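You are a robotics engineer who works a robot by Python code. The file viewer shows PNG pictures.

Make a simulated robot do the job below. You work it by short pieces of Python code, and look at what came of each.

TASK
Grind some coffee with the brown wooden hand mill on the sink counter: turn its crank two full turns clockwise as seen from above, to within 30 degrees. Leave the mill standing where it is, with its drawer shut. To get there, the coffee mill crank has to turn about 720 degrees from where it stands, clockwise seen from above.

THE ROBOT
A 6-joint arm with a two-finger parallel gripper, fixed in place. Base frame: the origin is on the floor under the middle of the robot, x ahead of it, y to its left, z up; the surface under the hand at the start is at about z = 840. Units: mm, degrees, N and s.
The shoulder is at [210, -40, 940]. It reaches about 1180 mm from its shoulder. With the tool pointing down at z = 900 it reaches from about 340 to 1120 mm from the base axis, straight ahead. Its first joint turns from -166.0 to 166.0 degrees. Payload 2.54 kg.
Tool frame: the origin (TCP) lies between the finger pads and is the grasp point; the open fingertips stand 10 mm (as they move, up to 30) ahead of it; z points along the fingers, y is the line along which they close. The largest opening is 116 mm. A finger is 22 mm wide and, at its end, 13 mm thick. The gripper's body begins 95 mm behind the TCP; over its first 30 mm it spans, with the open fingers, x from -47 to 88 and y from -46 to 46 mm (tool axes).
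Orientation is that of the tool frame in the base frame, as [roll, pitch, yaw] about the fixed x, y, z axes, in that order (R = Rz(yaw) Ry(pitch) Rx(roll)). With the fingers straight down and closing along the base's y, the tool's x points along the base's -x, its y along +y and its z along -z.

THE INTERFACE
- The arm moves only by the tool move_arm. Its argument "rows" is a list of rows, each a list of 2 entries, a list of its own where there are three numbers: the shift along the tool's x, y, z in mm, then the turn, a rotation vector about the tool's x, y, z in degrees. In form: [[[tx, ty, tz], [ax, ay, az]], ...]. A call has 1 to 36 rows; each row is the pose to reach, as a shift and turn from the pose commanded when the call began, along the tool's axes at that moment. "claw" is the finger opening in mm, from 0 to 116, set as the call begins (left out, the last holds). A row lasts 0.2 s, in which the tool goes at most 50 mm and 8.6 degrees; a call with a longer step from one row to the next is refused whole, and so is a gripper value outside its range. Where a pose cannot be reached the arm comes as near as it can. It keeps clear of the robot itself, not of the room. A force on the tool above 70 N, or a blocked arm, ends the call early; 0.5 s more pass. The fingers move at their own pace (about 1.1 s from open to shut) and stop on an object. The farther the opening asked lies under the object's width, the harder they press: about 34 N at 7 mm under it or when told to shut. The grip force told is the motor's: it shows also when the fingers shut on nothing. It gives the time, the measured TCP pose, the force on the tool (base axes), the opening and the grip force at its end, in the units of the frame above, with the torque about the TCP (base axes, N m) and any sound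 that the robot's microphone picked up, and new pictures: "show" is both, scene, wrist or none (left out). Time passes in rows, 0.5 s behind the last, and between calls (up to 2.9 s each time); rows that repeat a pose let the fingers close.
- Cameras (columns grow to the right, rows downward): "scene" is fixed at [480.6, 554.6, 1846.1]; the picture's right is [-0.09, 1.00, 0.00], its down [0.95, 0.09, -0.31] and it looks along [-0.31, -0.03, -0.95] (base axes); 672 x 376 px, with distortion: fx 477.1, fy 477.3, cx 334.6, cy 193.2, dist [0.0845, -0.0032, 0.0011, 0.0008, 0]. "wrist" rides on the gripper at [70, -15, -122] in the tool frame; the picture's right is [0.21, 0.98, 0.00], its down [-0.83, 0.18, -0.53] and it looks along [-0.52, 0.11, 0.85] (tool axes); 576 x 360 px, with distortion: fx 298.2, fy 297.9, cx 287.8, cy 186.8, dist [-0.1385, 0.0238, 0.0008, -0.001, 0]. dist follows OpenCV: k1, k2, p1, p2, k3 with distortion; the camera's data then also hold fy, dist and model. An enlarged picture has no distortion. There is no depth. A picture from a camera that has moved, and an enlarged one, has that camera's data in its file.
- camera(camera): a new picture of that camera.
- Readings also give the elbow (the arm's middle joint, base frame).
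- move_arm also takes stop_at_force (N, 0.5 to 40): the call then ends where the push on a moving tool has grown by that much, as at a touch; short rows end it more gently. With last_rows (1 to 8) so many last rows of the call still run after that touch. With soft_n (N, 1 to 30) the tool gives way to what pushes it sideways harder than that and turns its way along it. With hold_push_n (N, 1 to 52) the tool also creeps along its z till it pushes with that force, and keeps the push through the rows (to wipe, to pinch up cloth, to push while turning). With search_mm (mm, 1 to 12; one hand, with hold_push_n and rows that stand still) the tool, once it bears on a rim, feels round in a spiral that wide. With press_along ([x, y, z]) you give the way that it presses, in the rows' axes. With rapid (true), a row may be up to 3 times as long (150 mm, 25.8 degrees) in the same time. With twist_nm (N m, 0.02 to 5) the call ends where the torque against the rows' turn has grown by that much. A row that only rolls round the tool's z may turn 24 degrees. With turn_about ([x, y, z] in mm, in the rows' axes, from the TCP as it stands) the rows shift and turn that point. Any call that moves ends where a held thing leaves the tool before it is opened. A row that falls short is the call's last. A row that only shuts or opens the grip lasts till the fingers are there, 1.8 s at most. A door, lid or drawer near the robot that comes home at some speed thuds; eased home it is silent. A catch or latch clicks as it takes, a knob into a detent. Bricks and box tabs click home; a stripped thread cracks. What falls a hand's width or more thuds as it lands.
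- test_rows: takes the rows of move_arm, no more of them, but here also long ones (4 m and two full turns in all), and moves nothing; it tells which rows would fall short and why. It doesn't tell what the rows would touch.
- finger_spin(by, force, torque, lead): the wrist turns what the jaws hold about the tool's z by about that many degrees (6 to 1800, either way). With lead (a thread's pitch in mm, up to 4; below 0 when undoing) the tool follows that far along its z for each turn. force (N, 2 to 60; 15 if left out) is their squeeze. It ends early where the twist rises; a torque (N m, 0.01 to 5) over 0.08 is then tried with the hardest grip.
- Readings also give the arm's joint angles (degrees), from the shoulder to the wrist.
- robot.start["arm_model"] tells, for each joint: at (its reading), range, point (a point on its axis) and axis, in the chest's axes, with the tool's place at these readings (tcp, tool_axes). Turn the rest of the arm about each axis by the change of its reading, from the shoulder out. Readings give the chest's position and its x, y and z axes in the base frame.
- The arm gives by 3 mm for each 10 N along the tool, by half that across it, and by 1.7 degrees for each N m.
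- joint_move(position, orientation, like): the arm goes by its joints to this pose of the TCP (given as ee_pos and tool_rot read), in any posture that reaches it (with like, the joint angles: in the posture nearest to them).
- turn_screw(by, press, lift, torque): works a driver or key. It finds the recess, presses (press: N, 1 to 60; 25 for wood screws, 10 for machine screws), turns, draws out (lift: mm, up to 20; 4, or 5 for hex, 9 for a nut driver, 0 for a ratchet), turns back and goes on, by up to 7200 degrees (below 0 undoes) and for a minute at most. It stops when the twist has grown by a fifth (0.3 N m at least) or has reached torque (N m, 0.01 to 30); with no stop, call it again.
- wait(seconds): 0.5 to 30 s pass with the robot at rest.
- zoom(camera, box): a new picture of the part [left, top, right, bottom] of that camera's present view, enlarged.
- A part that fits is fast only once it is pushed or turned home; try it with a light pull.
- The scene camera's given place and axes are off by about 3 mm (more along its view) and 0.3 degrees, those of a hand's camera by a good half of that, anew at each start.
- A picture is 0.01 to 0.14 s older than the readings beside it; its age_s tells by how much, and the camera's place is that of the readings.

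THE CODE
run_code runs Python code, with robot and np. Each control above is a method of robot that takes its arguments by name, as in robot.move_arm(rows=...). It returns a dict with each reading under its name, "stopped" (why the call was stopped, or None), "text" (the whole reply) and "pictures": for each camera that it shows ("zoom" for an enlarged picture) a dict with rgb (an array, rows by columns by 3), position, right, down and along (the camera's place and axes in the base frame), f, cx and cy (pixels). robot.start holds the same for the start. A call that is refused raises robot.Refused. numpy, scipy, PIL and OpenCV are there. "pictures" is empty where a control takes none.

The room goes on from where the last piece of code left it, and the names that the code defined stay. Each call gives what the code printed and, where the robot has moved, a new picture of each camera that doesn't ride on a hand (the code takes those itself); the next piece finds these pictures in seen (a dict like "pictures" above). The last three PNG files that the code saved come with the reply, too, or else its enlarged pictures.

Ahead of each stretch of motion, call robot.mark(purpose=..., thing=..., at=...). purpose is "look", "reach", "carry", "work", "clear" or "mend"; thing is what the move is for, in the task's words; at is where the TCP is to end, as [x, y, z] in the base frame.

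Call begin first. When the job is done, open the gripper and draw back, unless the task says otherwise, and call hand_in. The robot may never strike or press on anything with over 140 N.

Request:
begin()

```text
The code runs in /workdir/runs/start0.
clock: 0.0
ee_pos: [16.4, 429.3, 1177.5]
tool_rot: [180.0, 0.0, -180.0]
wrist_force: [0.5, 0.4, 0.0]
torque: [0.01, -0.02, -0.01]
opening: 116.1
gripper_force: 0.0
joint angles: [-112.5, 1.7, 0.0, 84.4, 0.0, 89.9, 112.5]
elbow: [202.5, -27.8, 1384.7]
chest position: [210.0, 1.4, 939.5]
chest axes: [[1.0, 0.0, -0.0003], [0.0, 1.0, -0.0008], [0.0003, 0.0008, 1.0]]
at 0 s; pictures: scene
```

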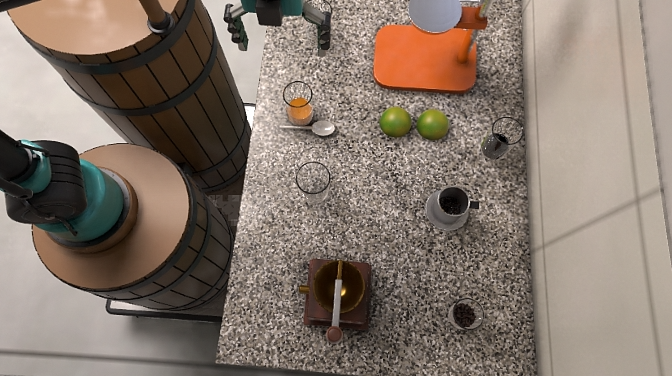

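```python
s=robot.start
for k,v in s.items():
    if k!='pictures': print(k,v)
for k,p in s['pictures'].items():
    print(k,{a:b for a,b in p.items() if a!='rgb'})
z=robot.zoom(camera='scene',box=[280,240,400,360])
print(z['text'])
zz=z['pictures']['zoom']
print({a:b for a,b in zz.items() if a!='rgb'}, zz['rgb'].shape)
w=robot.camera(camera='wrist')
print(w['text'])
from PIL import Image
Image.fromarray(zz['rgb']).save('z.png')
Image.fromarray(w['pictures']['wrist']['rgb']).save('w.png')
Image.fromarray(s['pictures']['scene']['rgb']).resize((1344,752),Image.LANCZOS).save('s.png')
```

```text
stopped None
text clock: 0.0
ee_pos: [16.4, 429.3, 1177.5]
tool_rot: [180.0, 0.0, -180.0]
wrist_force: [0.5, 0.4, 0.0]
torque: [0.01, -0.02, -0.01]
opening: 116.1
gripper_force: 0.0
joint angles: [-112.5, 1.7, 0.0, 84.4, 0.0, 89.9, 112.5]
elbow: [202.5, -27.8, 1384.7]
chest position: [210.0, 1.4, 939.5]
chest axes: [[1.0, 0.0, -0.0003], [0.0, 1.0, -0.0008], [0.0003, 0.0008, 1.0]]
clock 0.0
ee_pos [16.4, 429.3, 1177.5]
tool_rot [180.0, 0.0, -180.0]
wrist_force [0.5, 0.4, 0.0]
torque [0.01, -0.02, -0.01]
opening 116.1
gripper_force 0.0
joint angles [-112.5, 1.7, 0.0, 84.4, 0.0, 89.9, 112.5]
elbow [202.5, -27.8, 1384.7]
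chest position [210.0, 1.4, 939.5]
chest axes [[1.0, 0.0, -0.0003], [0.0, 1.0, -0.0008], [0.0003, 0.0008, 1.0]]
arm_model {'at': [-112.5, 1.72, 0.0, 84.36, -0.04, 89.93, 112.51], 'range': [[-164.0, 164.0], [-52.0, 84.0], [0.0, 0.0], [28.0, 167.0], [-164.0, 164.0], [-115.0, 115.0], [-172.0, 172.0]], 'point': [[-0.3, -40.6, -159.3], [-0.3, -40.7, 0.7], [-1.9, -37.1, 134.2], [-5.6, -28.7, 445.7], [-155.9, 334.2, 484.8], [-194.2, 426.6, 484.8], [-194.1, 426.8, 419.8]], 'axis': [[0.0003, 0.0008, -1.0], [0.0, 0.0, 0.0], [0.0, 0.0, 0.0], [0.0, 0.0, 0.0], [-0.3826, 0.9239, 0.0006], [-0.9239, -0.3826, -0.0013], [0.0005, 0.0021, -1.0]], 'slides': [False, False, False, False, False, False, False], 'tcp': [-194.0, 427.1, 239.8], 'tool_axes': [[-1.0, 0.0003, -0.0005], [0.0003, 1.0, 0.0021], [0.0005, 0.0021, -1.0]]}
scene {'position': array([ 480.6,  554.6, 1846.1]), 'right': array([-0.0897,  0.996 ,  0.    ]), 'down': array([ 0.9462,  0.0853, -0.3122]), 'along': array([-0.3109, -0.028 , -0.95  ]), 'f': 477.1, 'cx': 334.6, 'cy': 193.2, 'fy': 477.3, 'dist': array([ 0.0845, -0.0032,  0.0011,  0.0008,  0.    ]), 'model': 'radial', 'age_s': 0.041}
wrist {'position': array([ -53.6,  413.8, 1299. ]), 'right': array([-2.147e-01,  9.767e-01,  4.000e-04]), 'down': array([0.8264, 0.1814, 0.5332]), 'along': array([ 0.5207,  0.1148, -0.8461]), 'f': 298.2, 'cx': 287.8, 'cy': 186.8, 'fy': 297.9, 'dist': array([-0.1385,  0.0238,  0.0008, -0.001 ,  0.    ]), 'model': 'radial', 'age_s': 0.022}
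3.19 times; it has an f, cx and cy of its own
{'position': array([ 480.6,  554.6, 1846.1]), 'right': array([-0.0897,  0.996 ,  0.    ]), 'down': array([ 0.9462,  0.0853, -0.3122]), 'along': array([-0.3109, -0.028 , -0.95  ]), 'f': 1522.7, 'cx': 318.9, 'cy': -148.9, 'age_s': 0.041} (378, 672, 3)
taken
at 0 s; pictures: z.png, w.png, s.png
```

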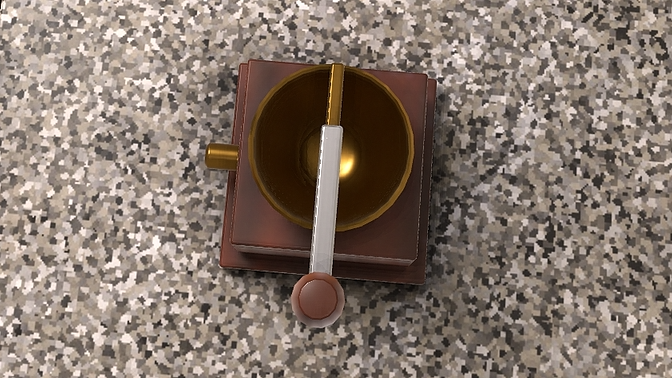

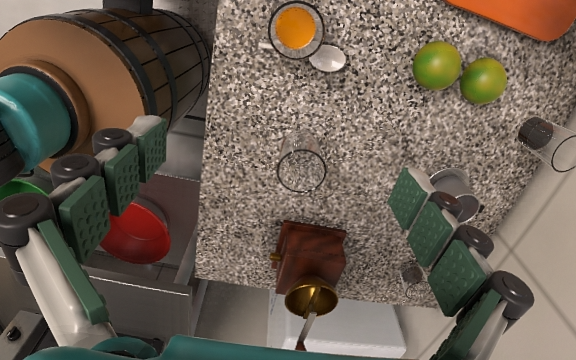

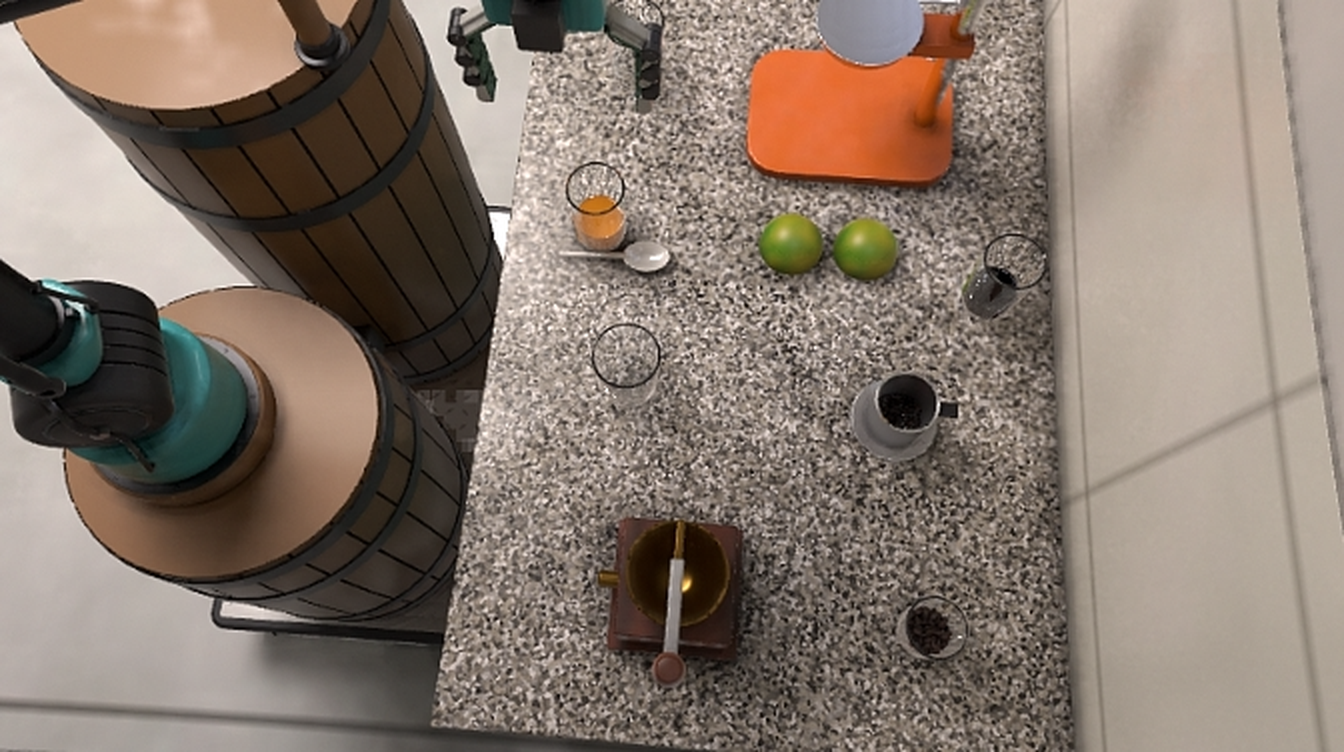

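```python
zw=robot.zoom(camera='wrist',box=[240,210,380,360])['pictures']['zoom']
print({a:b for a,b in zw.items() if a!='rgb'}, zw['rgb'].shape)
zs=robot.zoom(camera='scene',box=[290,250,385,350])['pictures']['zoom']
print({a:b for a,b in zs.items() if a!='rgb'}, zs['rgb'].shape)
def sv(p,name,k=2):
    im=Image.fromarray(p['rgb']); im.resize((im.width*k,im.height*k),Image.LANCZOS).save(name)
sv(zw,'zw.png');sv(zs,'zs.png')
```

```text
{'position': array([ -53.6,  413.8, 1299. ]), 'right': array([-2.147e-01,  9.767e-01,  4.000e-04]), 'down': array([0.8264, 0.1814, 0.5332]), 'along': array([ 0.5207,  0.1148, -0.8461]), 'f': 661.7, 'cx': 234.4, 'cy': -51.7, 'age_s': 0.022} (358, 576, 3)
{'position': array([ 480.6,  554.6, 1846.1]), 'right': array([-0.0897,  0.996 ,  0.    ]), 'down': array([ 0.9462,  0.0853, -0.3122]), 'along': array([-0.3109, -0.028 , -0.95  ]), 'f': 1827.8, 'cx': 324.9, 'cy': -217.1, 'age_s': 0.041} (378, 672, 3)
at 0 s; pictures: zw.png, zs.png
```

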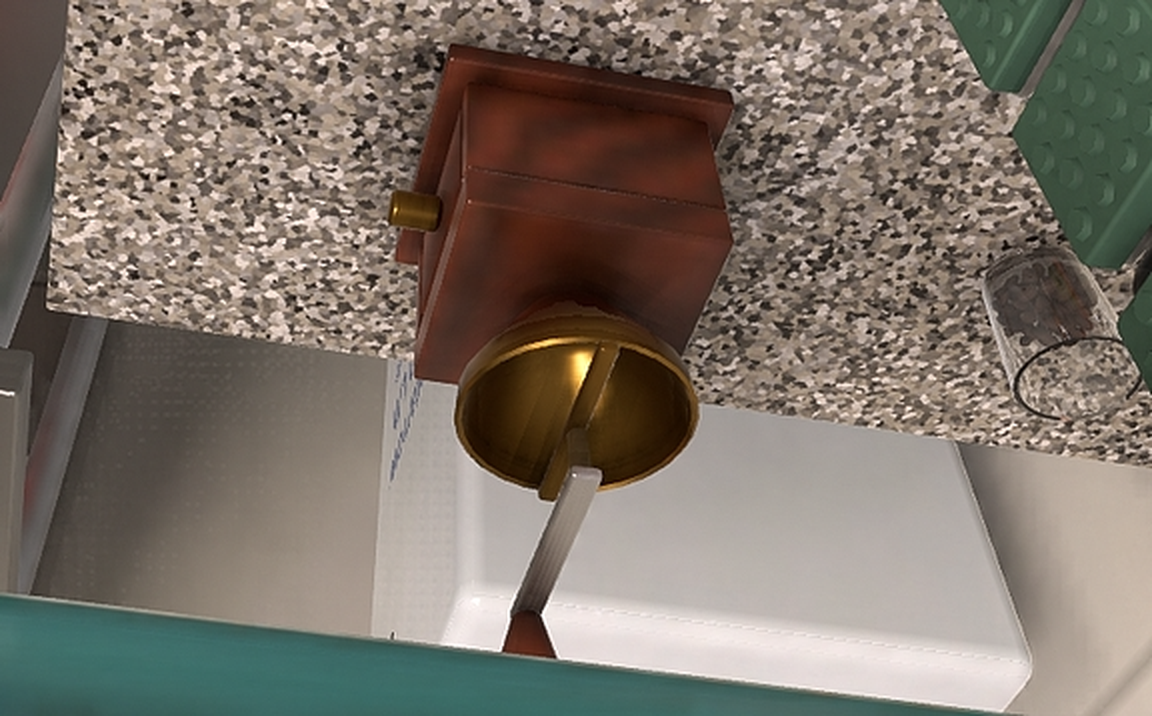

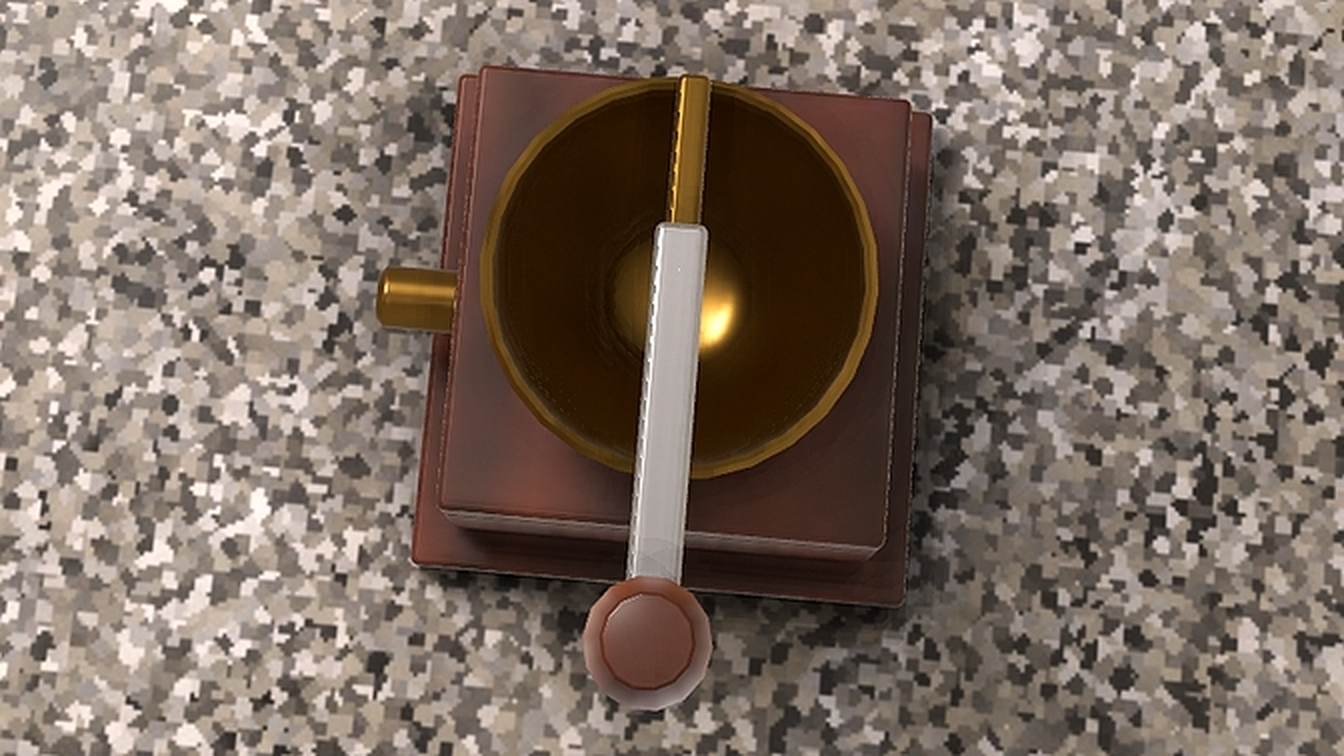

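```python
def ray(p,u,v,k=2):
    u=(u+0.5)/k-0.5; v=(v+0.5)/k-0.5
    d=p['along']+p['right']*(u-p['cx'])/p['f']+p['down']*(v-p['cy'])/p['f']
    return np.array(p['position'],float),d/np.linalg.norm(d)
def tri(*rays):
    A=np.zeros((3,3));b=np.zeros(3)
    for o,d in rays:
        M=np.eye(3)-np.outer(d,d);A+=M;b+=M@o
    X=np.linalg.solve(A,b)
    return X,[np.linalg.norm(np.cross(X-o,d)) for o,d in rays]
def onz(p,u,v,z,k=2):
    o,d=ray(p,u,v,k); return o+d*(z-o[2])/d[2]
def proj(p,X,k=2):
    q=np.array(X)-p['position']; 
    u=p['cx']+p['f']*(q@p['right'])/(q@p['along']); v=p['cy']+p['f']*(q@p['down'])/(q@p['along'])
    return np.array([(u+0.5)*k-0.5,(v+0.5)*k-0.5])
np.set_printoptions(precision=1,suppress=True)
for n,a,b in [('c1',(483,67),(465,205)),('c2',(911,101),(733,241)),('c3',(440,510),(416,377)),('arm in',(682,226),(586,469)),('rim',(679,278),(577,412)),('base1',(462,75),(449,55)),('base2',(932,113),(733,103)),('drawer knob',(380,297),(391,210)),('bar end',(694,77),(610,343))]:
    print(n,*tri(ray(zs,*a),ray(zw,*b)))
for z_ in (1000,1020,1040,1060): print(z_,onz(zs,648,640,z_),onz(zs,682,226,z_))
```

```text
c1 [316.4 495.4 924.2] [np.float64(1.7793109638813365), np.float64(1.779310963881578)]
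c2 [315.1 604.9 922.2] [np.float64(1.2420141327748375), np.float64(1.2420141327751006)]
c3 [425.7 496.7 921.4] [np.float64(1.1870177272307754), np.float64(1.187017727230801)]
arm in [ 362.5  550.2 1000.6] [np.float64(1.0678266993961572), np.float64(1.0678266993959948)]
rim [370.5 550.8 970.5] [np.float64(0.7571105131630731), np.float64(0.7571105131633753)]
base1 [305.4 485.4 847.4] [np.float64(1.490562710411331), np.float64(1.4905627104112447)]
base2 [304.6 614.8 847.9] [np.float64(1.4591121472830546), np.float64(1.4591121472831714)]
drawer knob [370.8 472.9 879.4] [np.float64(0.9265370595794419), np.float64(0.9265370595794201)]
bar end [323.3 550.3 975.4] [np.float64(0.6624346658748178), np.float64(0.6624346658747279)]
1000 [ 453.9  551.7 1000. ] [ 362.1  551.3 1000. ]
1020 [ 454.5  551.8 1020. ] [ 364.9  551.3 1020. ]
1040 [ 455.1  551.8 1040. ] [ 367.7  551.4 1040. ]
1060 [ 455.7  551.9 1060. ] [ 370.5  551.5 1060. ]
at 0 s; pictures: none, as the robot has not moved
```

```python
from scipy.spatial.transform import Rotation as Rot
R0=Rot.from_euler('xyz',[180,0,180],degrees=True).as_matrix()
cmd=np.array([16.4,429.3,1177.5])
def rows_for(P):
    return [[[float(x) for x in R0.T@(np.array(p)-cmd)],[0,0,0]] for p in P]
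def go(P,**kw):
    global cmd
    r=robot.move_arm(rows=rows_for(P),**kw)
    cmd=np.array(P[-1],float)
    print(r['text']); 
    return r
def ease(n):
    t=np.arange(1,n+1)/n
    return 0.5-0.5*np.cos(np.pi*t)
T=np.array([425,546,1112.])
P=[cmd+(T-cmd)*s for s in ease(15)]
print(np.max(np.linalg.norm(np.diff(np.vstack([cmd]+P),axis=0),axis=1)))
print(robot.test_rows(rows=rows_for(P))['text'])
robot.mark(purpose='reach',thing='coffee mill crank knob',at=[float(x) for x in T])
r=go(P,claw=60,show='both')
w1=r['pictures']['wrist']; sv(w1,'w.png')
```

```text
44.94275398096123
every row is in reach
clock: 4.0
ee_pos: [424.5, 544.7, 1112.6]
tool_rot: [-179.9, -0.1, -180.0]
wrist_force: [0.8, 0.2, 0.2]
torque: [0.03, 0.01, 0.03]
opening: 60.1
gripper_force: 0.1
joint angles: [-69.8, 16.6, 0.0, 91.0, 0.0, 90.0, 69.8]
elbow: [254.6, 79.6, 1367.3]
joints allow a turn about the tool's z of: [100.0, -240.0]
chest position: [210.3, 1.8, 939.5]
chest axes: [[1.0, 0.0, -0.0006], [0.0, 1.0, -0.0012], [0.0006, 0.0012, 1.0]]
at 4 s; pictures: scene, w.png
```

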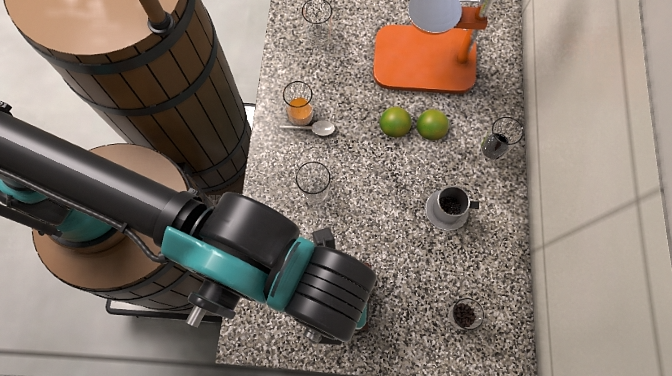

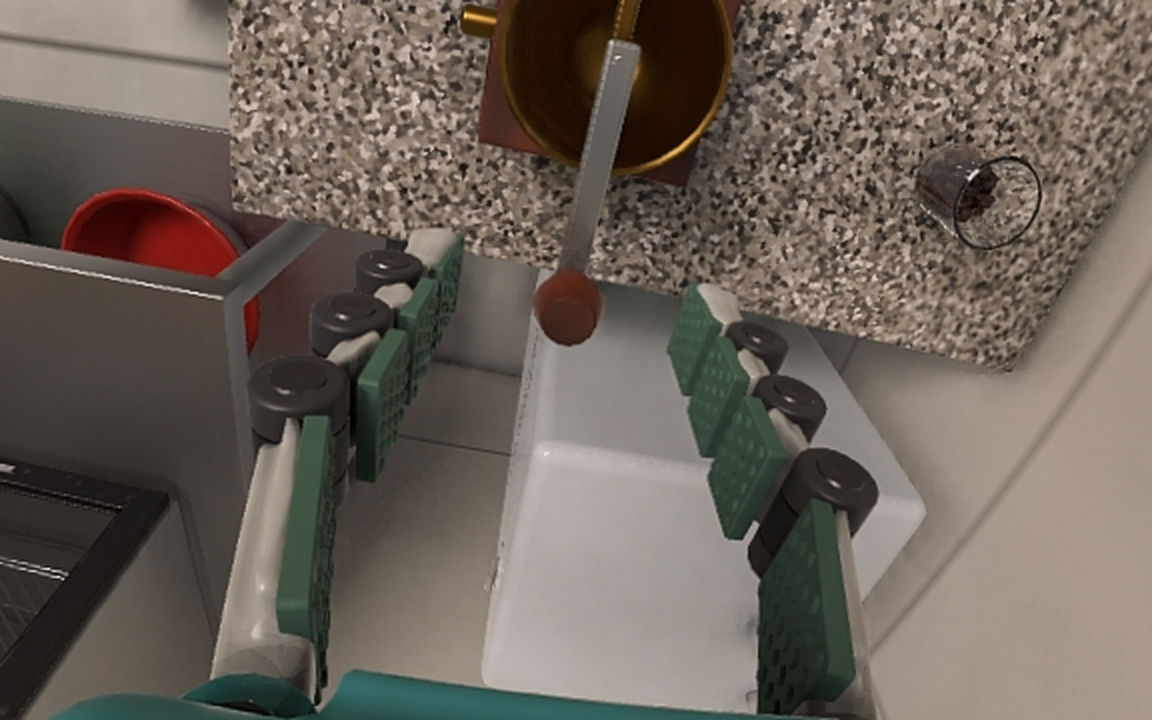

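```python
za=robot.zoom(camera='wrist',box=[245,115,325,185])['pictures']['zoom']; sv(za,'za.png')
zb=robot.zoom(camera='wrist',box=[220,0,390,110])['pictures']['zoom']; sv(zb,'zb.png')
zc=robot.zoom(camera='wrist',box=[170,90,400,240])['pictures']['zoom']; sv(zc,'zc.png')
for p in (za,zb,zc): print({a:b for a,b in p.items() if a!='rgb'}, p['rgb'].shape)
```

```text
{'position': array([ 355.4,  530.1, 1234.8]), 'right': array([-0.2,  1. , -0. ]), 'down': array([0.8, 0.2, 0.5]), 'along': array([ 0.5,  0.1, -0.8]), 'f': 1507.4, 'cx': 302.1, 'cy': 367.3, 'age_s': 0.045} (358, 576, 3)
{'position': array([ 355.4,  530.1, 1234.8]), 'right': array([-0.2,  1. , -0. ]), 'down': array([0.8, 0.2, 0.5]), 'along': array([ 0.5,  0.1, -0.8]), 'f': 855.8, 'cx': 232.6, 'cy': 581.4, 'age_s': 0.045} (358, 576, 3)
{'position': array([ 355.4,  530.1, 1234.8]), 'right': array([-0.2,  1. , -0. ]), 'down': array([0.8, 0.2, 0.5]), 'along': array([ 0.5,  0.1, -0.8]), 'f': 688.2, 'cx': 294.5, 'cy': 232.3, 'age_s': 0.045} (358, 576, 3)
at 4 s; pictures: za.png, zb.png, zc.png
```

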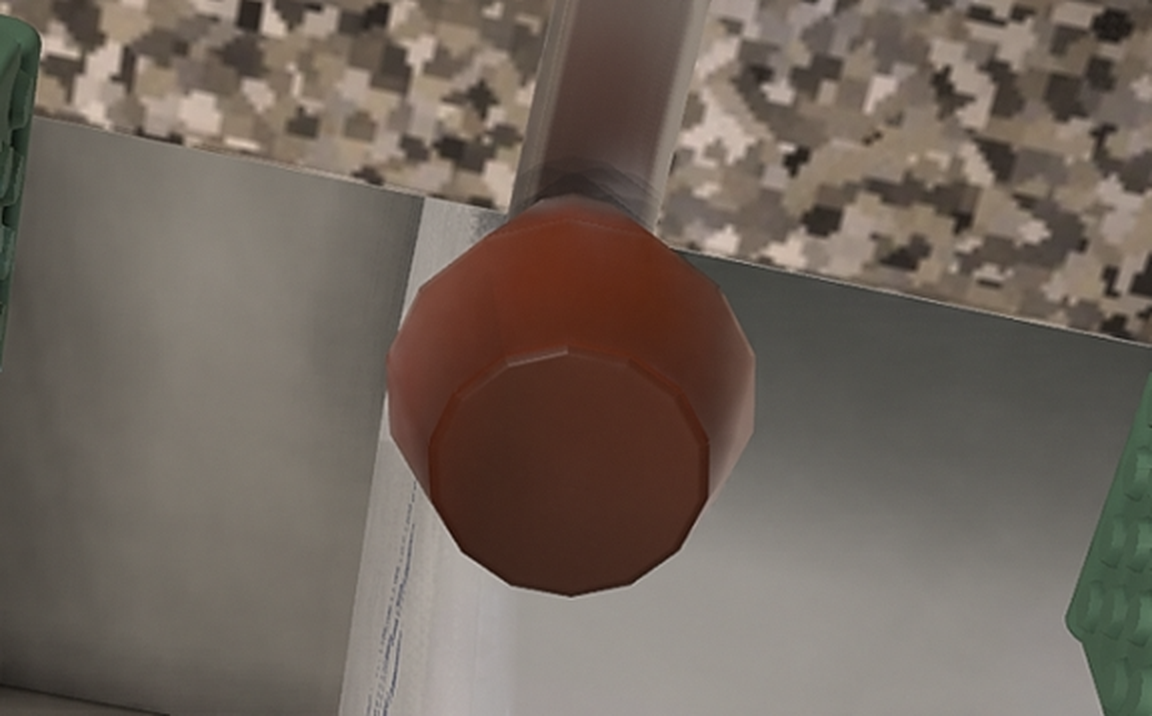

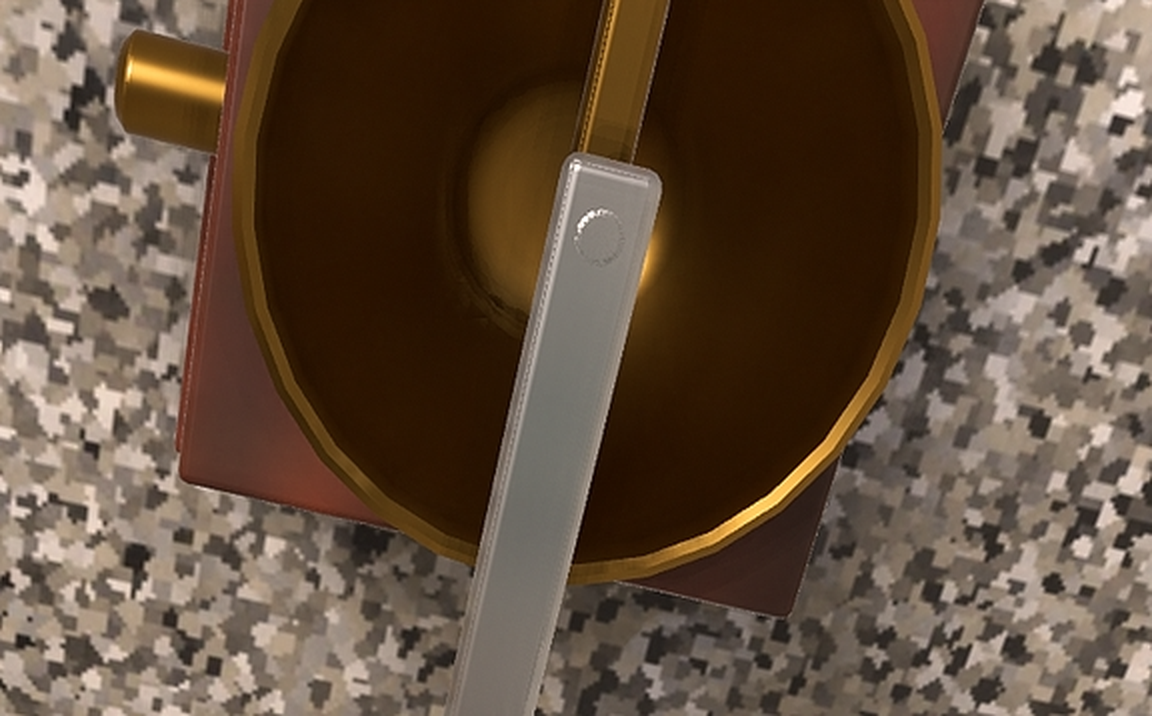

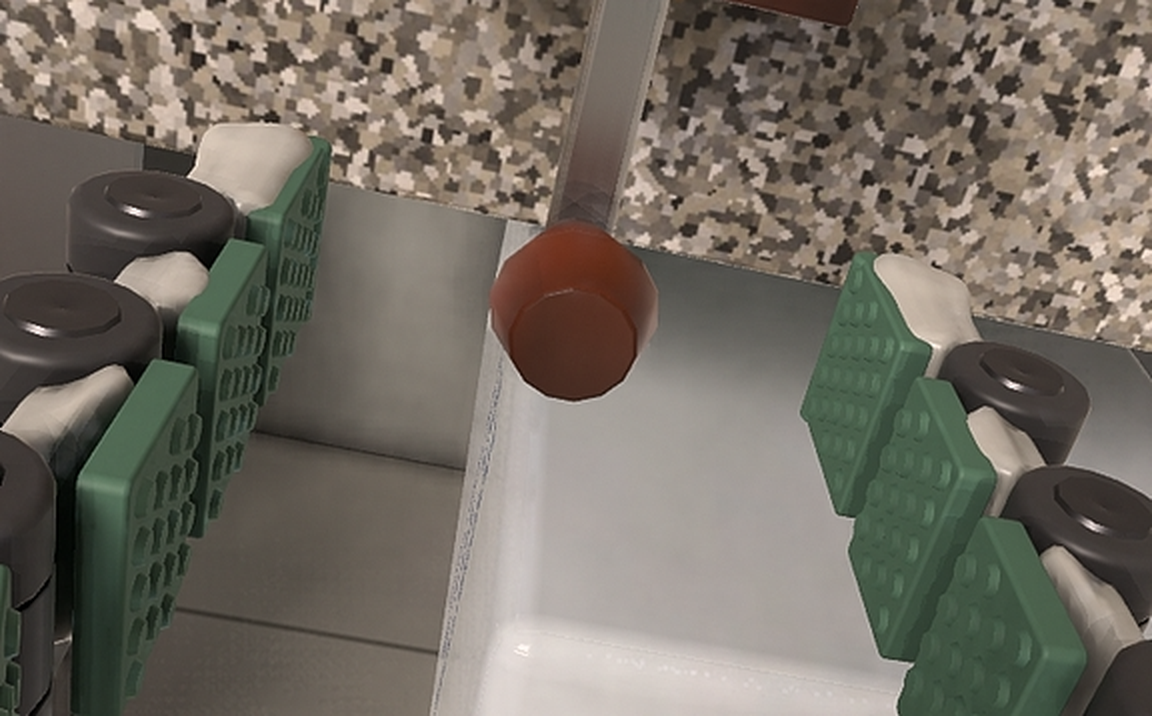

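```python
print('shaft',*tri(ray(zb,599,237),ray(zs,679,270)))
print('arm in',*tri(ray(zb,616,161),ray(zs,682,226),ray(zw,586,469)))
print('arm in w',*tri(ray(zb,616,161),ray(zw,586,469)))
print('c3',*tri(ray(zb,181,481),ray(zs,440,510),ray(zw,416,377)))
print('c3 w',*tri(ray(zb,181,481),ray(zw,416,377)))
print('knob top',*tri(ray(za,569,471),ray(zs,648,640)))
print('knob wide',*tri(ray(za,571,385),ray(zs,648,643)))
for z_ in (998,1000,1002): print('shaft',onz(zb,599,237,z_))
for z_ in (1030,1035,1040,1045): 
    a=onz(za,569,471,z_); print('ktop',a, np.linalg.norm(onz(za,430,465,z_)-onz(za,709,465,z_)), 'scene',onz(zs,648,640,z_),np.linalg.norm(onz(zs,601,640,z_)-onz(zs,696,640,z_)))
for z_ in (1020,1025,1030,1035): 
    a=onz(za,571,385,z_); print('kw',a, np.linalg.norm(onz(za,388,385,z_)-onz(za,755,385,z_)),'scene',np.linalg.norm(onz(zs,584,640,z_)-onz(zs,712,640,z_)))
print('base of knob', onz(zw,527,611,1000), onz(za,583,198,1000))
ee=np.array(r['ee_pos'])
def ony(p,u,v,y):
    o,d=ray(p,u,v); return o+d*(y-o[1])/d[1]
for uv in [(856,253),(801,412),(897,349),(838,512)]: print(uv, ony(zc,*uv,ee[1]+30)-ee)
for uv in [(330,142),(279,222)]: print(uv, ony(zc,*uv,ee[1]-30)-ee)
```

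```text
shaft [368.7 551.2 972.1] [np.float64(0.21584819043365214), np.float64(0.2158481904338026)]
arm in [ 361.   549.5 1001.2] [np.float64(1.994655339337214), np.float64(2.160464594283012), np.float64(0.9468122265686142)]
arm in w [ 359.2  548.3 1003.1] [np.float64(0.1917959632943173), np.float64(0.19179596329429063)]
c3 [424.3 495.7 922.1] [np.float64(2.36816945019521), np.float64(2.51195902673427), np.float64(0.6169609325267824)]
c3 w [422.  494.5 924.6] [np.float64(0.33366011255955214), np.float64(0.3336601125595584)]
knob top [ 455.3  550.4 1036.9] [np.float64(1.4622102805277013), np.float64(1.4622102805278816)]
knob wide [ 455.4  550.4 1022. ] [np.float64(1.4602421252897857), np.float64(1.4602421252901152)]
shaft [367.4 548.9 998. ]
shaft [ 367.3  548.7 1000. ]
shaft [ 367.2  548.6 1002. ]
ktop [ 459.   549.6 1030. ] 21.20756236700792 scene [ 454.8  551.8 1030. ] 20.360113858258845
ktop [ 456.5  549.1 1035. ] 20.689799613907024 scene [ 455.   551.8 1035. ] 20.23537354544025
ktop [ 454.   548.6 1040. ] 20.172036860806198 scene [ 455.1  551.8 1040. ] 20.110633232621666
ktop [ 451.4  548.2 1045. ] 19.654274107705536 scene [ 455.3  551.9 1045. ] 19.985892919802957
kw [ 456.6  549.1 1020. ] 28.802545072273656 scene 27.768716778302167
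kw [ 454.3  548.7 1025. ] 28.13209476798426 scene 27.600645619978096
kw [ 451.9  548.2 1030. ] 27.461644463694846 scene 27.43257446165402
kw [ 449.6  547.8 1035. ] 26.79119415940545 scene 27.264503303329946
base of knob [ 458.9  550.5 1000. ] [ 449.2  548.3 1000. ]
(856, 253) [-11.6  30.  -29.2]
(801, 412) [ 10.6  30.  -29.1]
(897, 349) [-12.   30.   -3.9]
(838, 512) [ 8.1 30.  -3. ]
(330, 142) [-19.6 -30.   -8.5]
(279, 222) [-22.5 -30.   18.8]
at 4 s; pictures: none, as the robot has not moved
```

```python
K=np.array([452.6,550.0,1042.])
A=cmd.copy(); Cc=np.array([K[0],K[1],1090.])
P=[(1-s)**2*A+2*s*(1-s)*Cc+s*s*K for s in ease(7)]
robot.mark(purpose='reach',thing='coffee mill crank knob',at=[float(x) for x in K])
r=go(P,claw=44,show='wrist')
w2=r['pictures']['wrist']; sv(w2,'w.png')
zd=robot.zoom(camera='wrist',box=[215,95,355,195])['pictures']['zoom']; sv(zd,'zd.png')
print({a:b for a,b in zd.items() if a!='rgb'})
```

```text
clock: 5.9
ee_pos: [452.0, 549.0, 1043.3]
tool_rot: [-179.9, -0.1, -180.0]
wrist_force: [-0.6, 0.3, -0.1]
torque: [0.04, -0.02, -0.01]
opening: 44.4
gripper_force: 0.0
joint angles: [-67.6, 19.3, 0.0, 100.3, 0.0, 90.1, 67.6]
elbow: [266.3, 95.2, 1361.7]
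joints allow a turn about the tool's z of: [100.0, -240.0]
chest position: [210.3, 1.9, 939.5]
chest axes: [[1.0, 0.0, -0.0006], [0.0, 1.0, -0.0013], [0.0006, 0.0013, 1.0]]
{'position': array([ 382.1,  533.4, 1164.2]), 'right': array([-0.2,  1. , -0. ]), 'down': array([0.8, 0.2, 0.5]), 'along': array([ 0.5,  0.1, -0.8]), 'f': 1045.3, 'cx': 297.9, 'cy': 329.2, 'age_s': 0.034}
at 6 s; pictures: scene, w.png, zd.png
```

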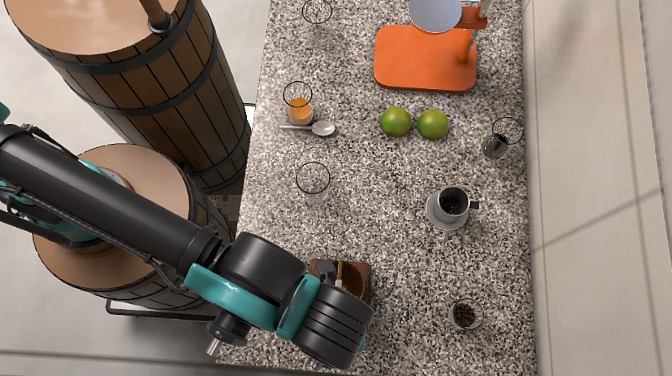

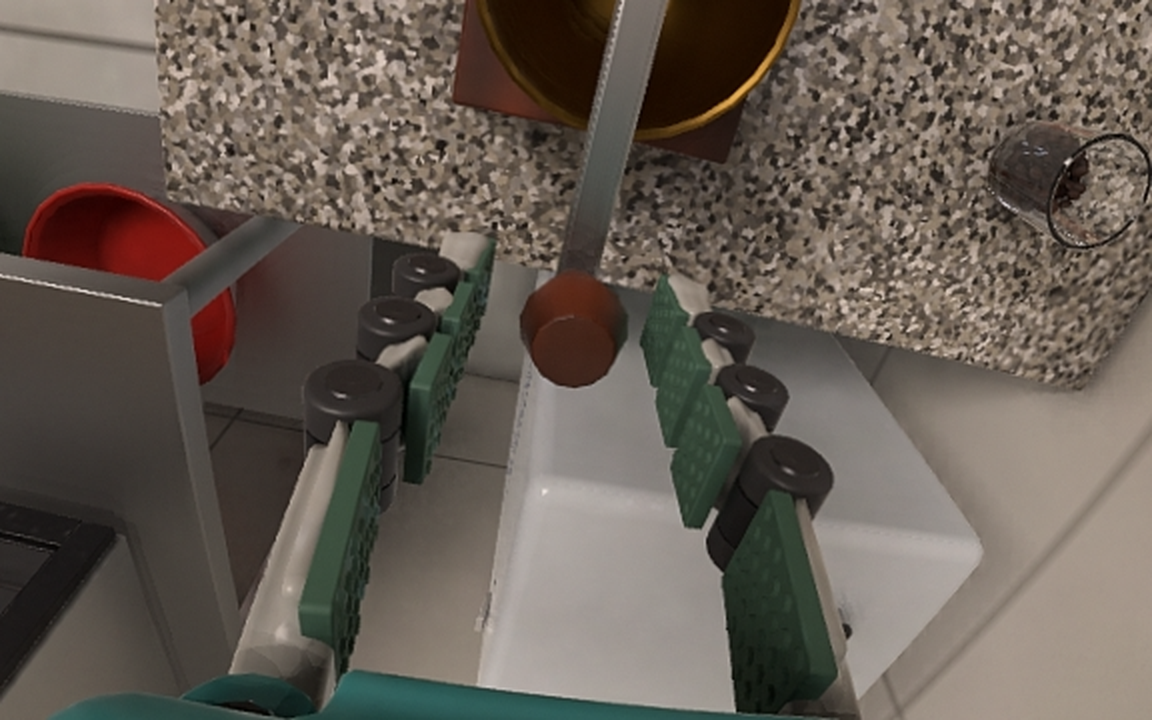

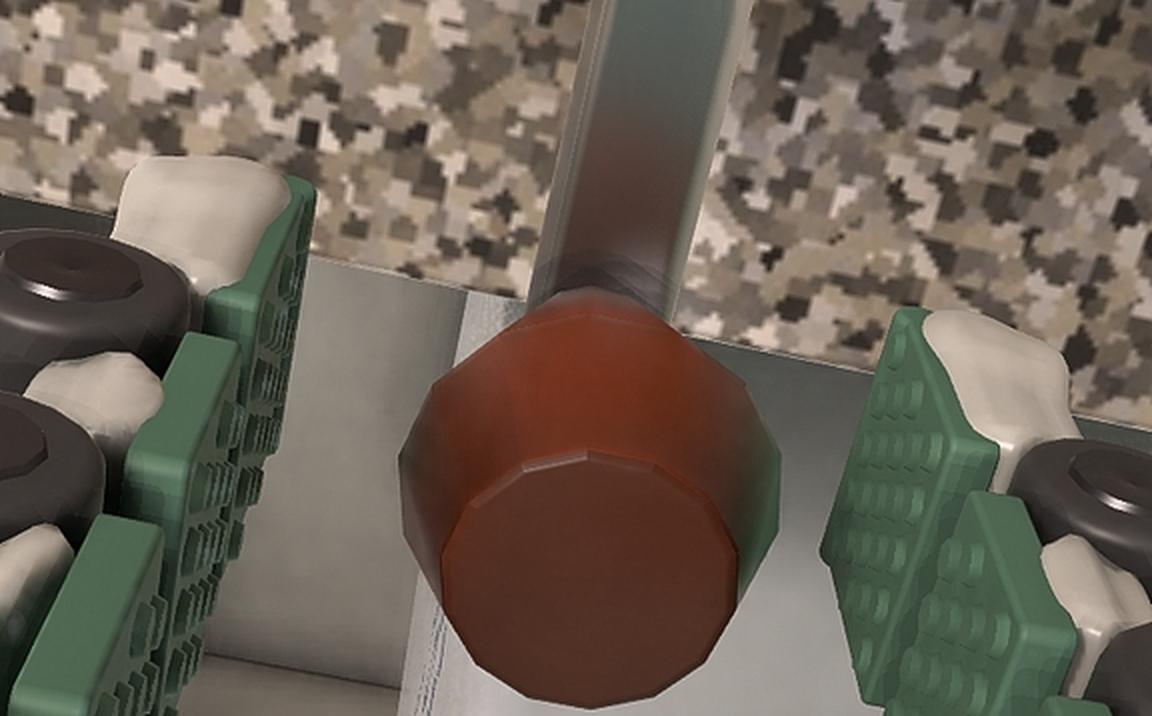

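```python
ee=np.array(r['ee_pos'])
print('top',*tri(ray(zd,589,581),ray(za,569,471)))
for z_ in (1036,1039,1042,1045):
    print(z_,onz(zd,589,581,z_),np.linalg.norm(onz(zd,441,575,z_)-onz(zd,738,575,z_)).round(2), onz(za,569,471,z_), np.linalg.norm(onz(za,430,465,z_)-onz(za,709,465,z_)).round(2))
for z_ in (1024,1027,1030,1033):
    print(z_,onz(zd,589,487,z_),np.linalg.norm(onz(zd,399,487,z_)-onz(zd,780,487,z_)).round(2), onz(za,571,385,z_), np.linalg.norm(onz(za,388,385,z_)-onz(za,755,385,z_)).round(2))
def onx(p,u,v,x):
    o,d=ray(p,u,v); return o+d*(x-o[0])/d[0]
for uv in [(895,310),(820,553),(952,447)]: print(uv, ony(zd,*uv,ee[1]+22.2)-ee)
for uv in [(895,310),(315,185),(952,447),(252,310)]: print(uv, onx(zd,*uv,ee[0]-11)-ee)
```

```text
top [ 467.8  551.2 1012.7] [np.float64(0.014492886196969644), np.float64(0.014492886196988884)]
1036 [ 454.6  548.5 1036. ] 20.98 [ 456.  549. 1036.] 20.59
1039 [ 452.9  548.1 1039. ] 20.49 [ 454.5  548.7 1039. ] 20.28
1042 [ 451.2  547.8 1042. ] 20.0 [ 452.9  548.5 1042. ] 19.96
1045 [ 449.5  547.4 1045. ] 19.51 [ 451.4  548.2 1045. ] 19.65
1024 [ 453.4  548.2 1024. ] 28.69 [ 454.8  548.8 1024. ] 28.27
1027 [ 451.9  547.8 1027. ] 28.08 [ 453.3  548.5 1027. ] 27.86
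1030 [ 450.3  547.5 1030. ] 27.47 [ 451.9  548.2 1030. ] 27.46
1033 [ 448.8  547.2 1033. ] 26.85 [ 450.5  548.  1033. ] 27.06
(895, 310) [ -9.9  22.2 -38.8]
(820, 553) [ 13.1  22.2 -38.3]
(952, 447) [-11.7  22.2 -10.1]
(895, 310) [-11.   21.5 -35.9]
(315, 185) [-11.  -25.5 -36.8]
(952, 447) [-11.   22.7 -11.8]
(252, 310) [-11.  -26.8 -11.1]
at 6 s; pictures: none, as the robot has not moved
```

```python
K=np.array([453.4,550.7,1042.])
robot.mark(purpose='reach',thing='coffee mill crank knob',at=[float(x) for x in K])
r=go([K,K,K],claw=22,show='wrist')
w3=r['pictures']['wrist']; sv(w3,'w.png')
ze=robot.zoom(camera='wrist',box=[215,95,355,195])['pictures']['zoom']; sv(ze,'ze.png')
```

```text
clock: 7.2
ee_pos: [453.1, 549.2, 1043.1]
tool_rot: [179.9, -0.2, -180.0]
wrist_force: [1.0, -0.3, 1.3]
mean force: [-0.04, -0.18, 0.54]
torque: [-0.15, 0.02, 0.02]
opening: 26.9
gripper_force: 20.2
joint angles: [-67.5, 19.3, 0.0, 100.2, 0.2, 89.9, 67.5]
elbow: [266.3, 95.2, 1361.7]
joints allow a turn about the tool's z of: [100.0, -240.0]
chest position: [210.3, 1.9, 939.5]
chest axes: [[1.0, 0.0, -0.0006], [0.0, 1.0, -0.0013], [0.0006, 0.0013, 1.0]]
at 7 s; pictures: scene, w.png, ze.png
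```

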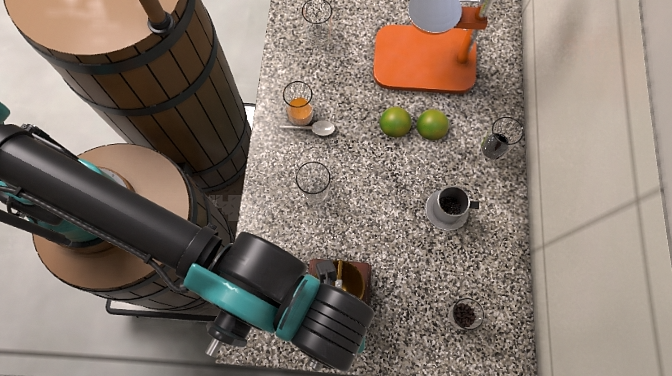

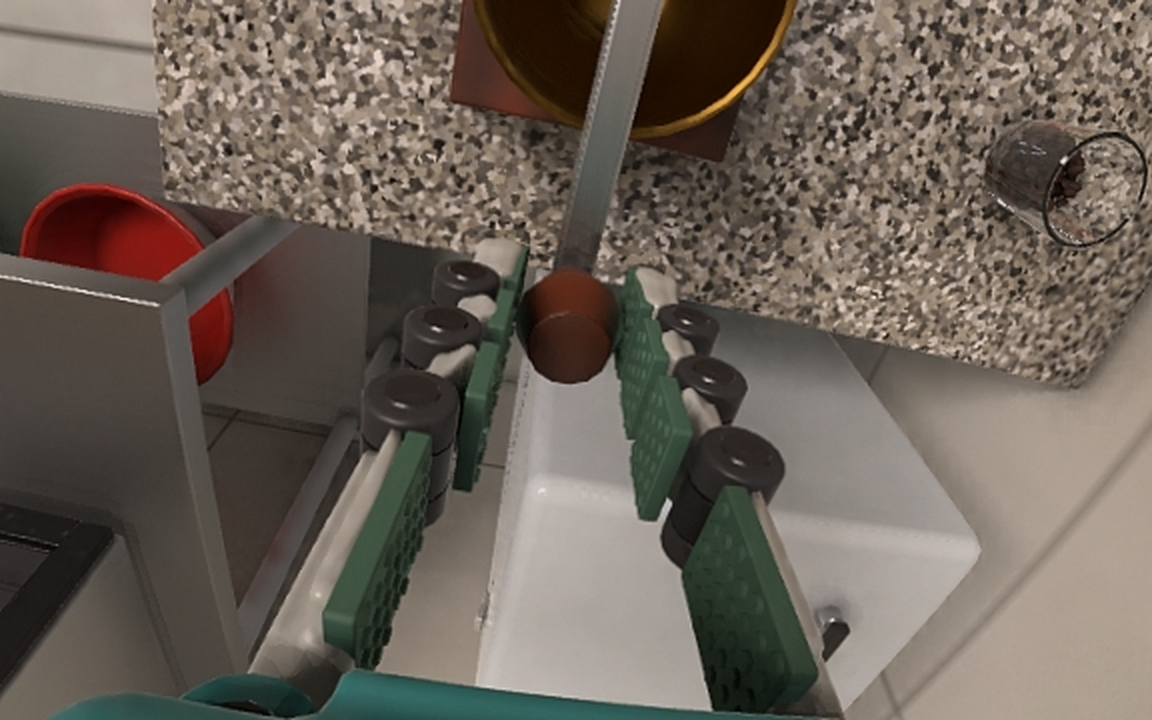

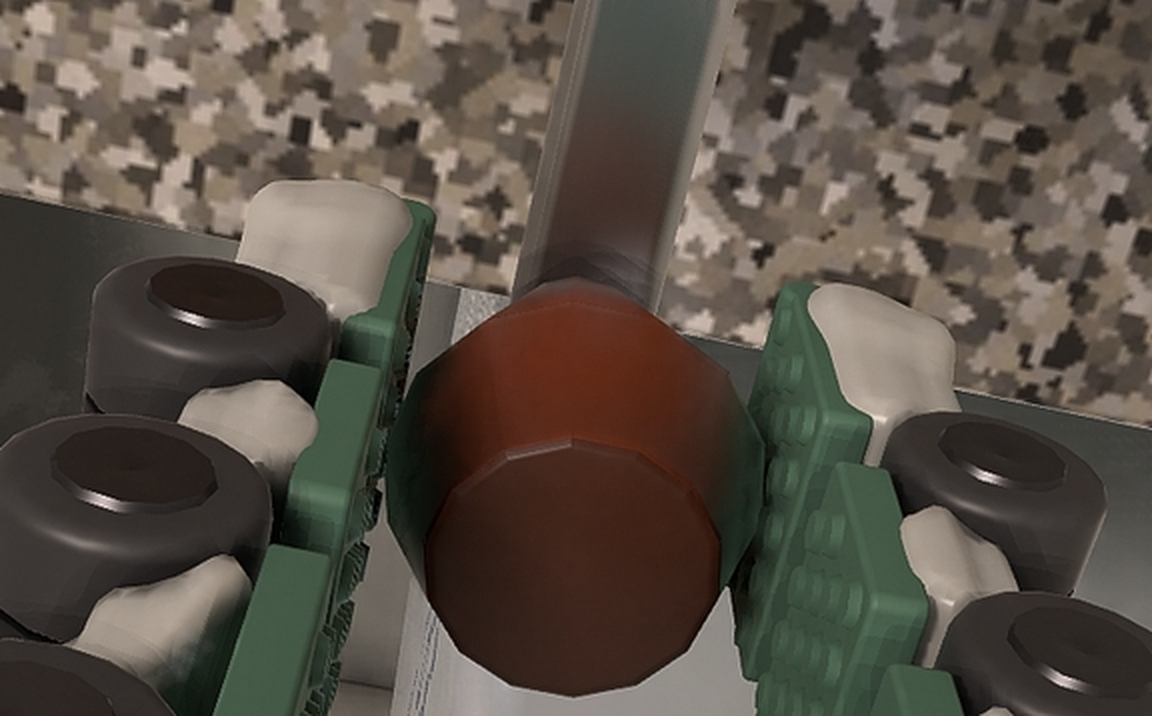

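```python
Rc=84.8
C=K-np.array([Rc,0,0])
def arc(angs): return [C+Rc*np.array([np.cos(np.radians(a)),-np.sin(np.radians(a)),0]) for a in angs]
def prof(a0,a1,n,ramp=2):
    w=np.ones(n)
    for i in range(ramp):
        w[i]=w[-1-i]=(i+1)/(ramp+1)
    return a0+(a1-a0)*np.cumsum(w)/w.sum()
P=arc(prof(0,90,13))
print(robot.test_rows(rows=rows_for(arc(np.arange(10,361,10))))['text'])
robot.mark(purpose='work',thing='coffee mill crank',at=[float(x) for x in P[-1]])
r=go(P,show='wrist')
print('cmd',cmd)
w4=r['pictures']['wrist']; sv(w4,'w.png')
zs2=robot.zoom(camera='scene',box=[290,250,385,350])['pictures']['zoom']; sv(zs2,'zs2.png')
```

```text
every row is in reach
clock: 10.1
ee_pos: [368.4, 462.4, 1043.2]
tool_rot: [-179.8, 0.0, 179.8]
wrist_force: [3.1, -5.5, 0.5]
torque: [-0.05, -0.07, -0.14]
opening: 26.9
gripper_force: 19.2
joint angles: [-72.6, 5.7, 0.0, 103.7, -0.1, 90.2, 72.8]
elbow: [223.8, 3.3, 1384.9]
joints allow a turn about the tool's z of: [100.0, -240.0]
chest position: [210.3, 1.2, 939.5]
chest axes: [[1.0, -0.0001, -0.0006], [0.0001, 1.0, -0.0006], [0.0006, 0.0006, 1.0]]
cmd [ 368.6  465.9 1042. ]
at 10 s; pictures: scene, w.png, zs2.png
```

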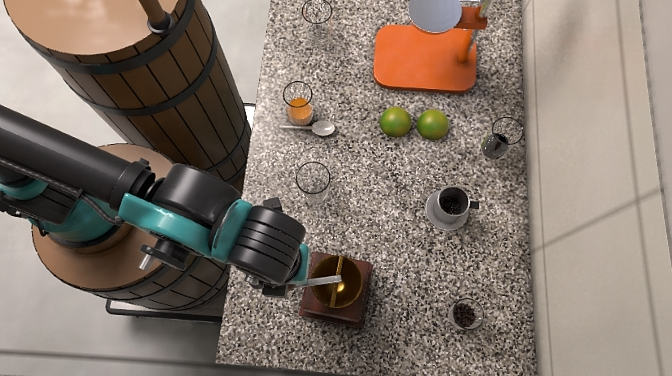

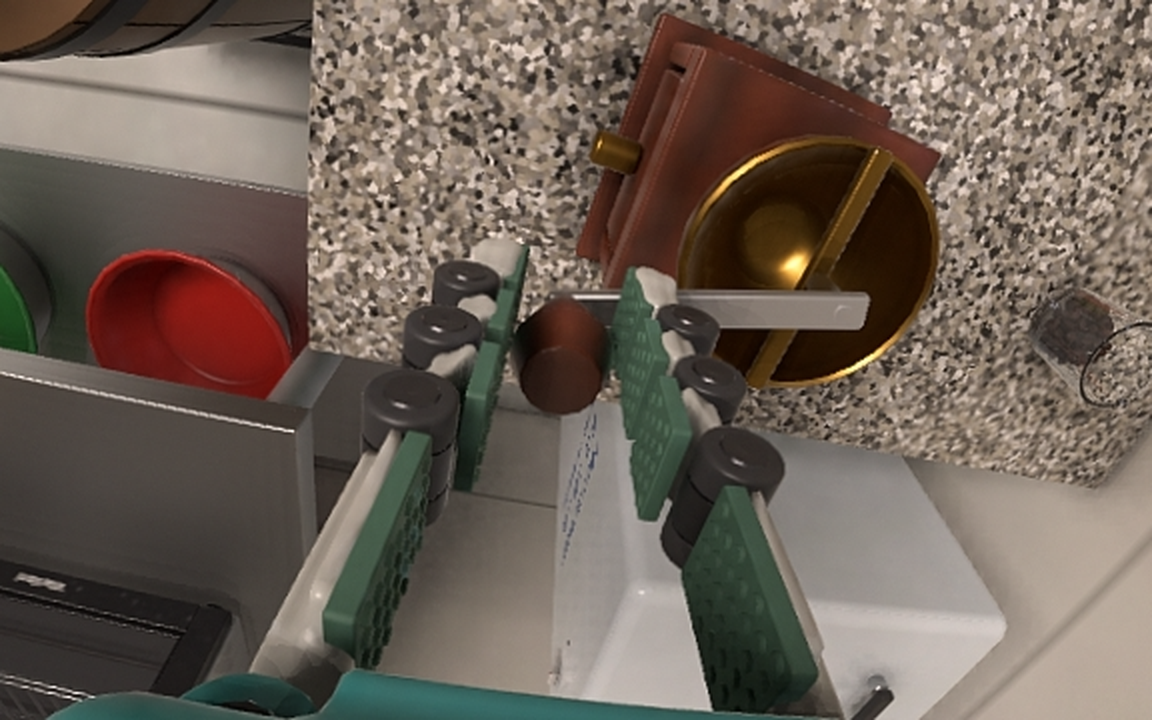

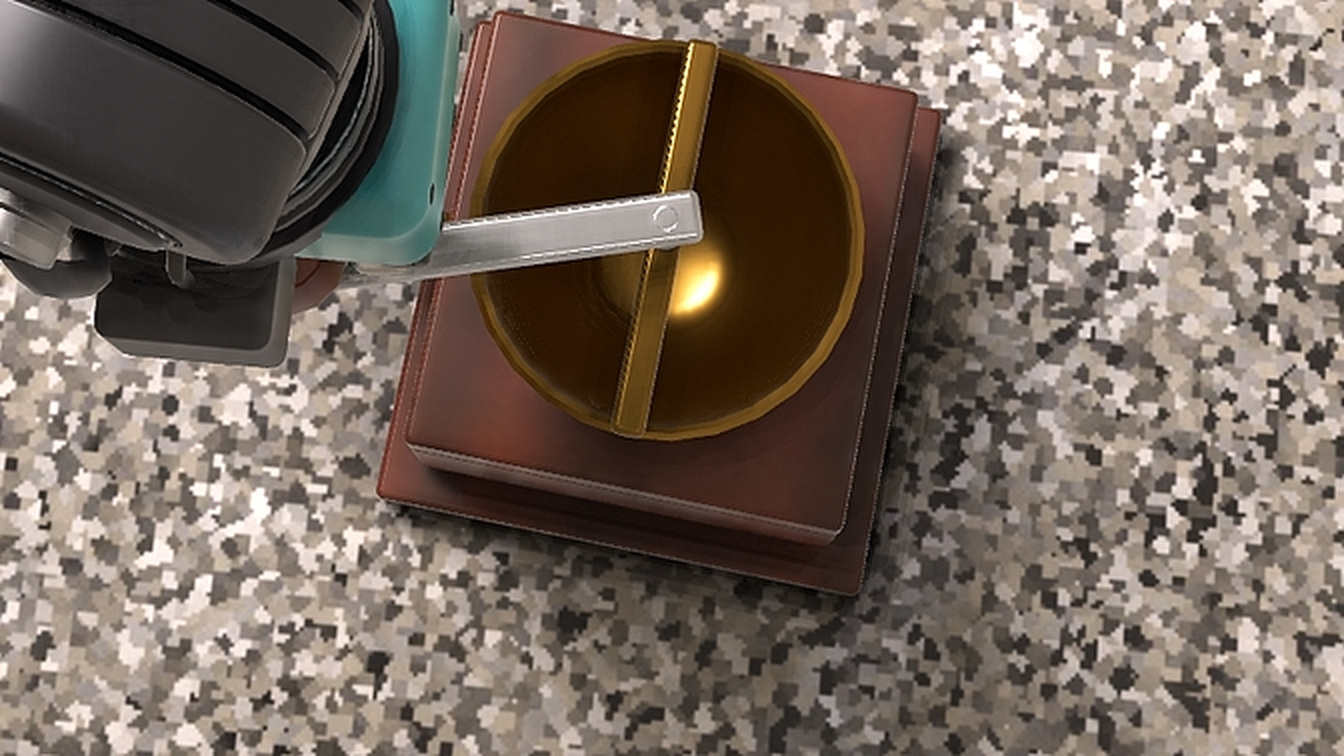

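```python
zf=robot.zoom(camera='wrist',box=[215,120,355,220])['pictures']['zoom']; sv(zf,'zf.png')
zg=robot.zoom(camera='wrist',box=[270,0,490,200])['pictures']['zoom']; sv(zg,'zg.png')
def pose(p,c,z=923):
    X=[onz(p,*uv,z) for uv in c]
    for x in X: print(x)
    a=X[1]-X[0]+X[3]-X[2]; b=X[2]-X[0]+X[3]-X[1]
    print('centre',np.mean(X,0),'yaw',np.degrees(np.arctan2(-a[0],a[1])).round(1),np.degrees(np.arctan2(b[1],b[0])).round(1))
pose(zs,[(483,67),(911,101),(440,510),(886,546)])
pose(zs2,[(497,12),(918,94),(405,441),(844,530)])
print('shaft',onz(zs2,665,218,1003),'was',onz(zs,682,226,1003)+[8,0,0])
print('arm',onz(zs2,440,252,1003))
print('rim',onz(zs2,667,241,971),onz(zs,679,278,971))
print('base',onz(zs2,377,495,848),onz(zs2,860,594,848),onz(zs,412,562,848),onz(zs,905,604,848))
```

```text
[315.8 497.  923. ]
[314.7 606.1 923. ]
[425.5 497.9 923. ]
[424.2 607.4 923. ]
centre [370.1 552.1 923. ] yaw 0.6 0.6
[301.4 499.1 923. ]
[312.8 607.7 923. ]
[409.9 487.6 923. ]
[421.4 596.9 923. ]
centre [361.4 547.8 923. ] yaw -6.0 -5.9
shaft [ 361.1  547.2 1003. ] was [ 370.5  551.3 1003. ]
arm [ 373.4  496.7 1003. ]
rim [361.9 547.9 971. ] [370.3 551.5 971. ]
base [418.7 476.3 848. ] [432.5 605.7 848. ] [435.  487.4 848. ] [433.9 617.6 848. ]
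at 10 s; pictures: zf.png, zg.png
```

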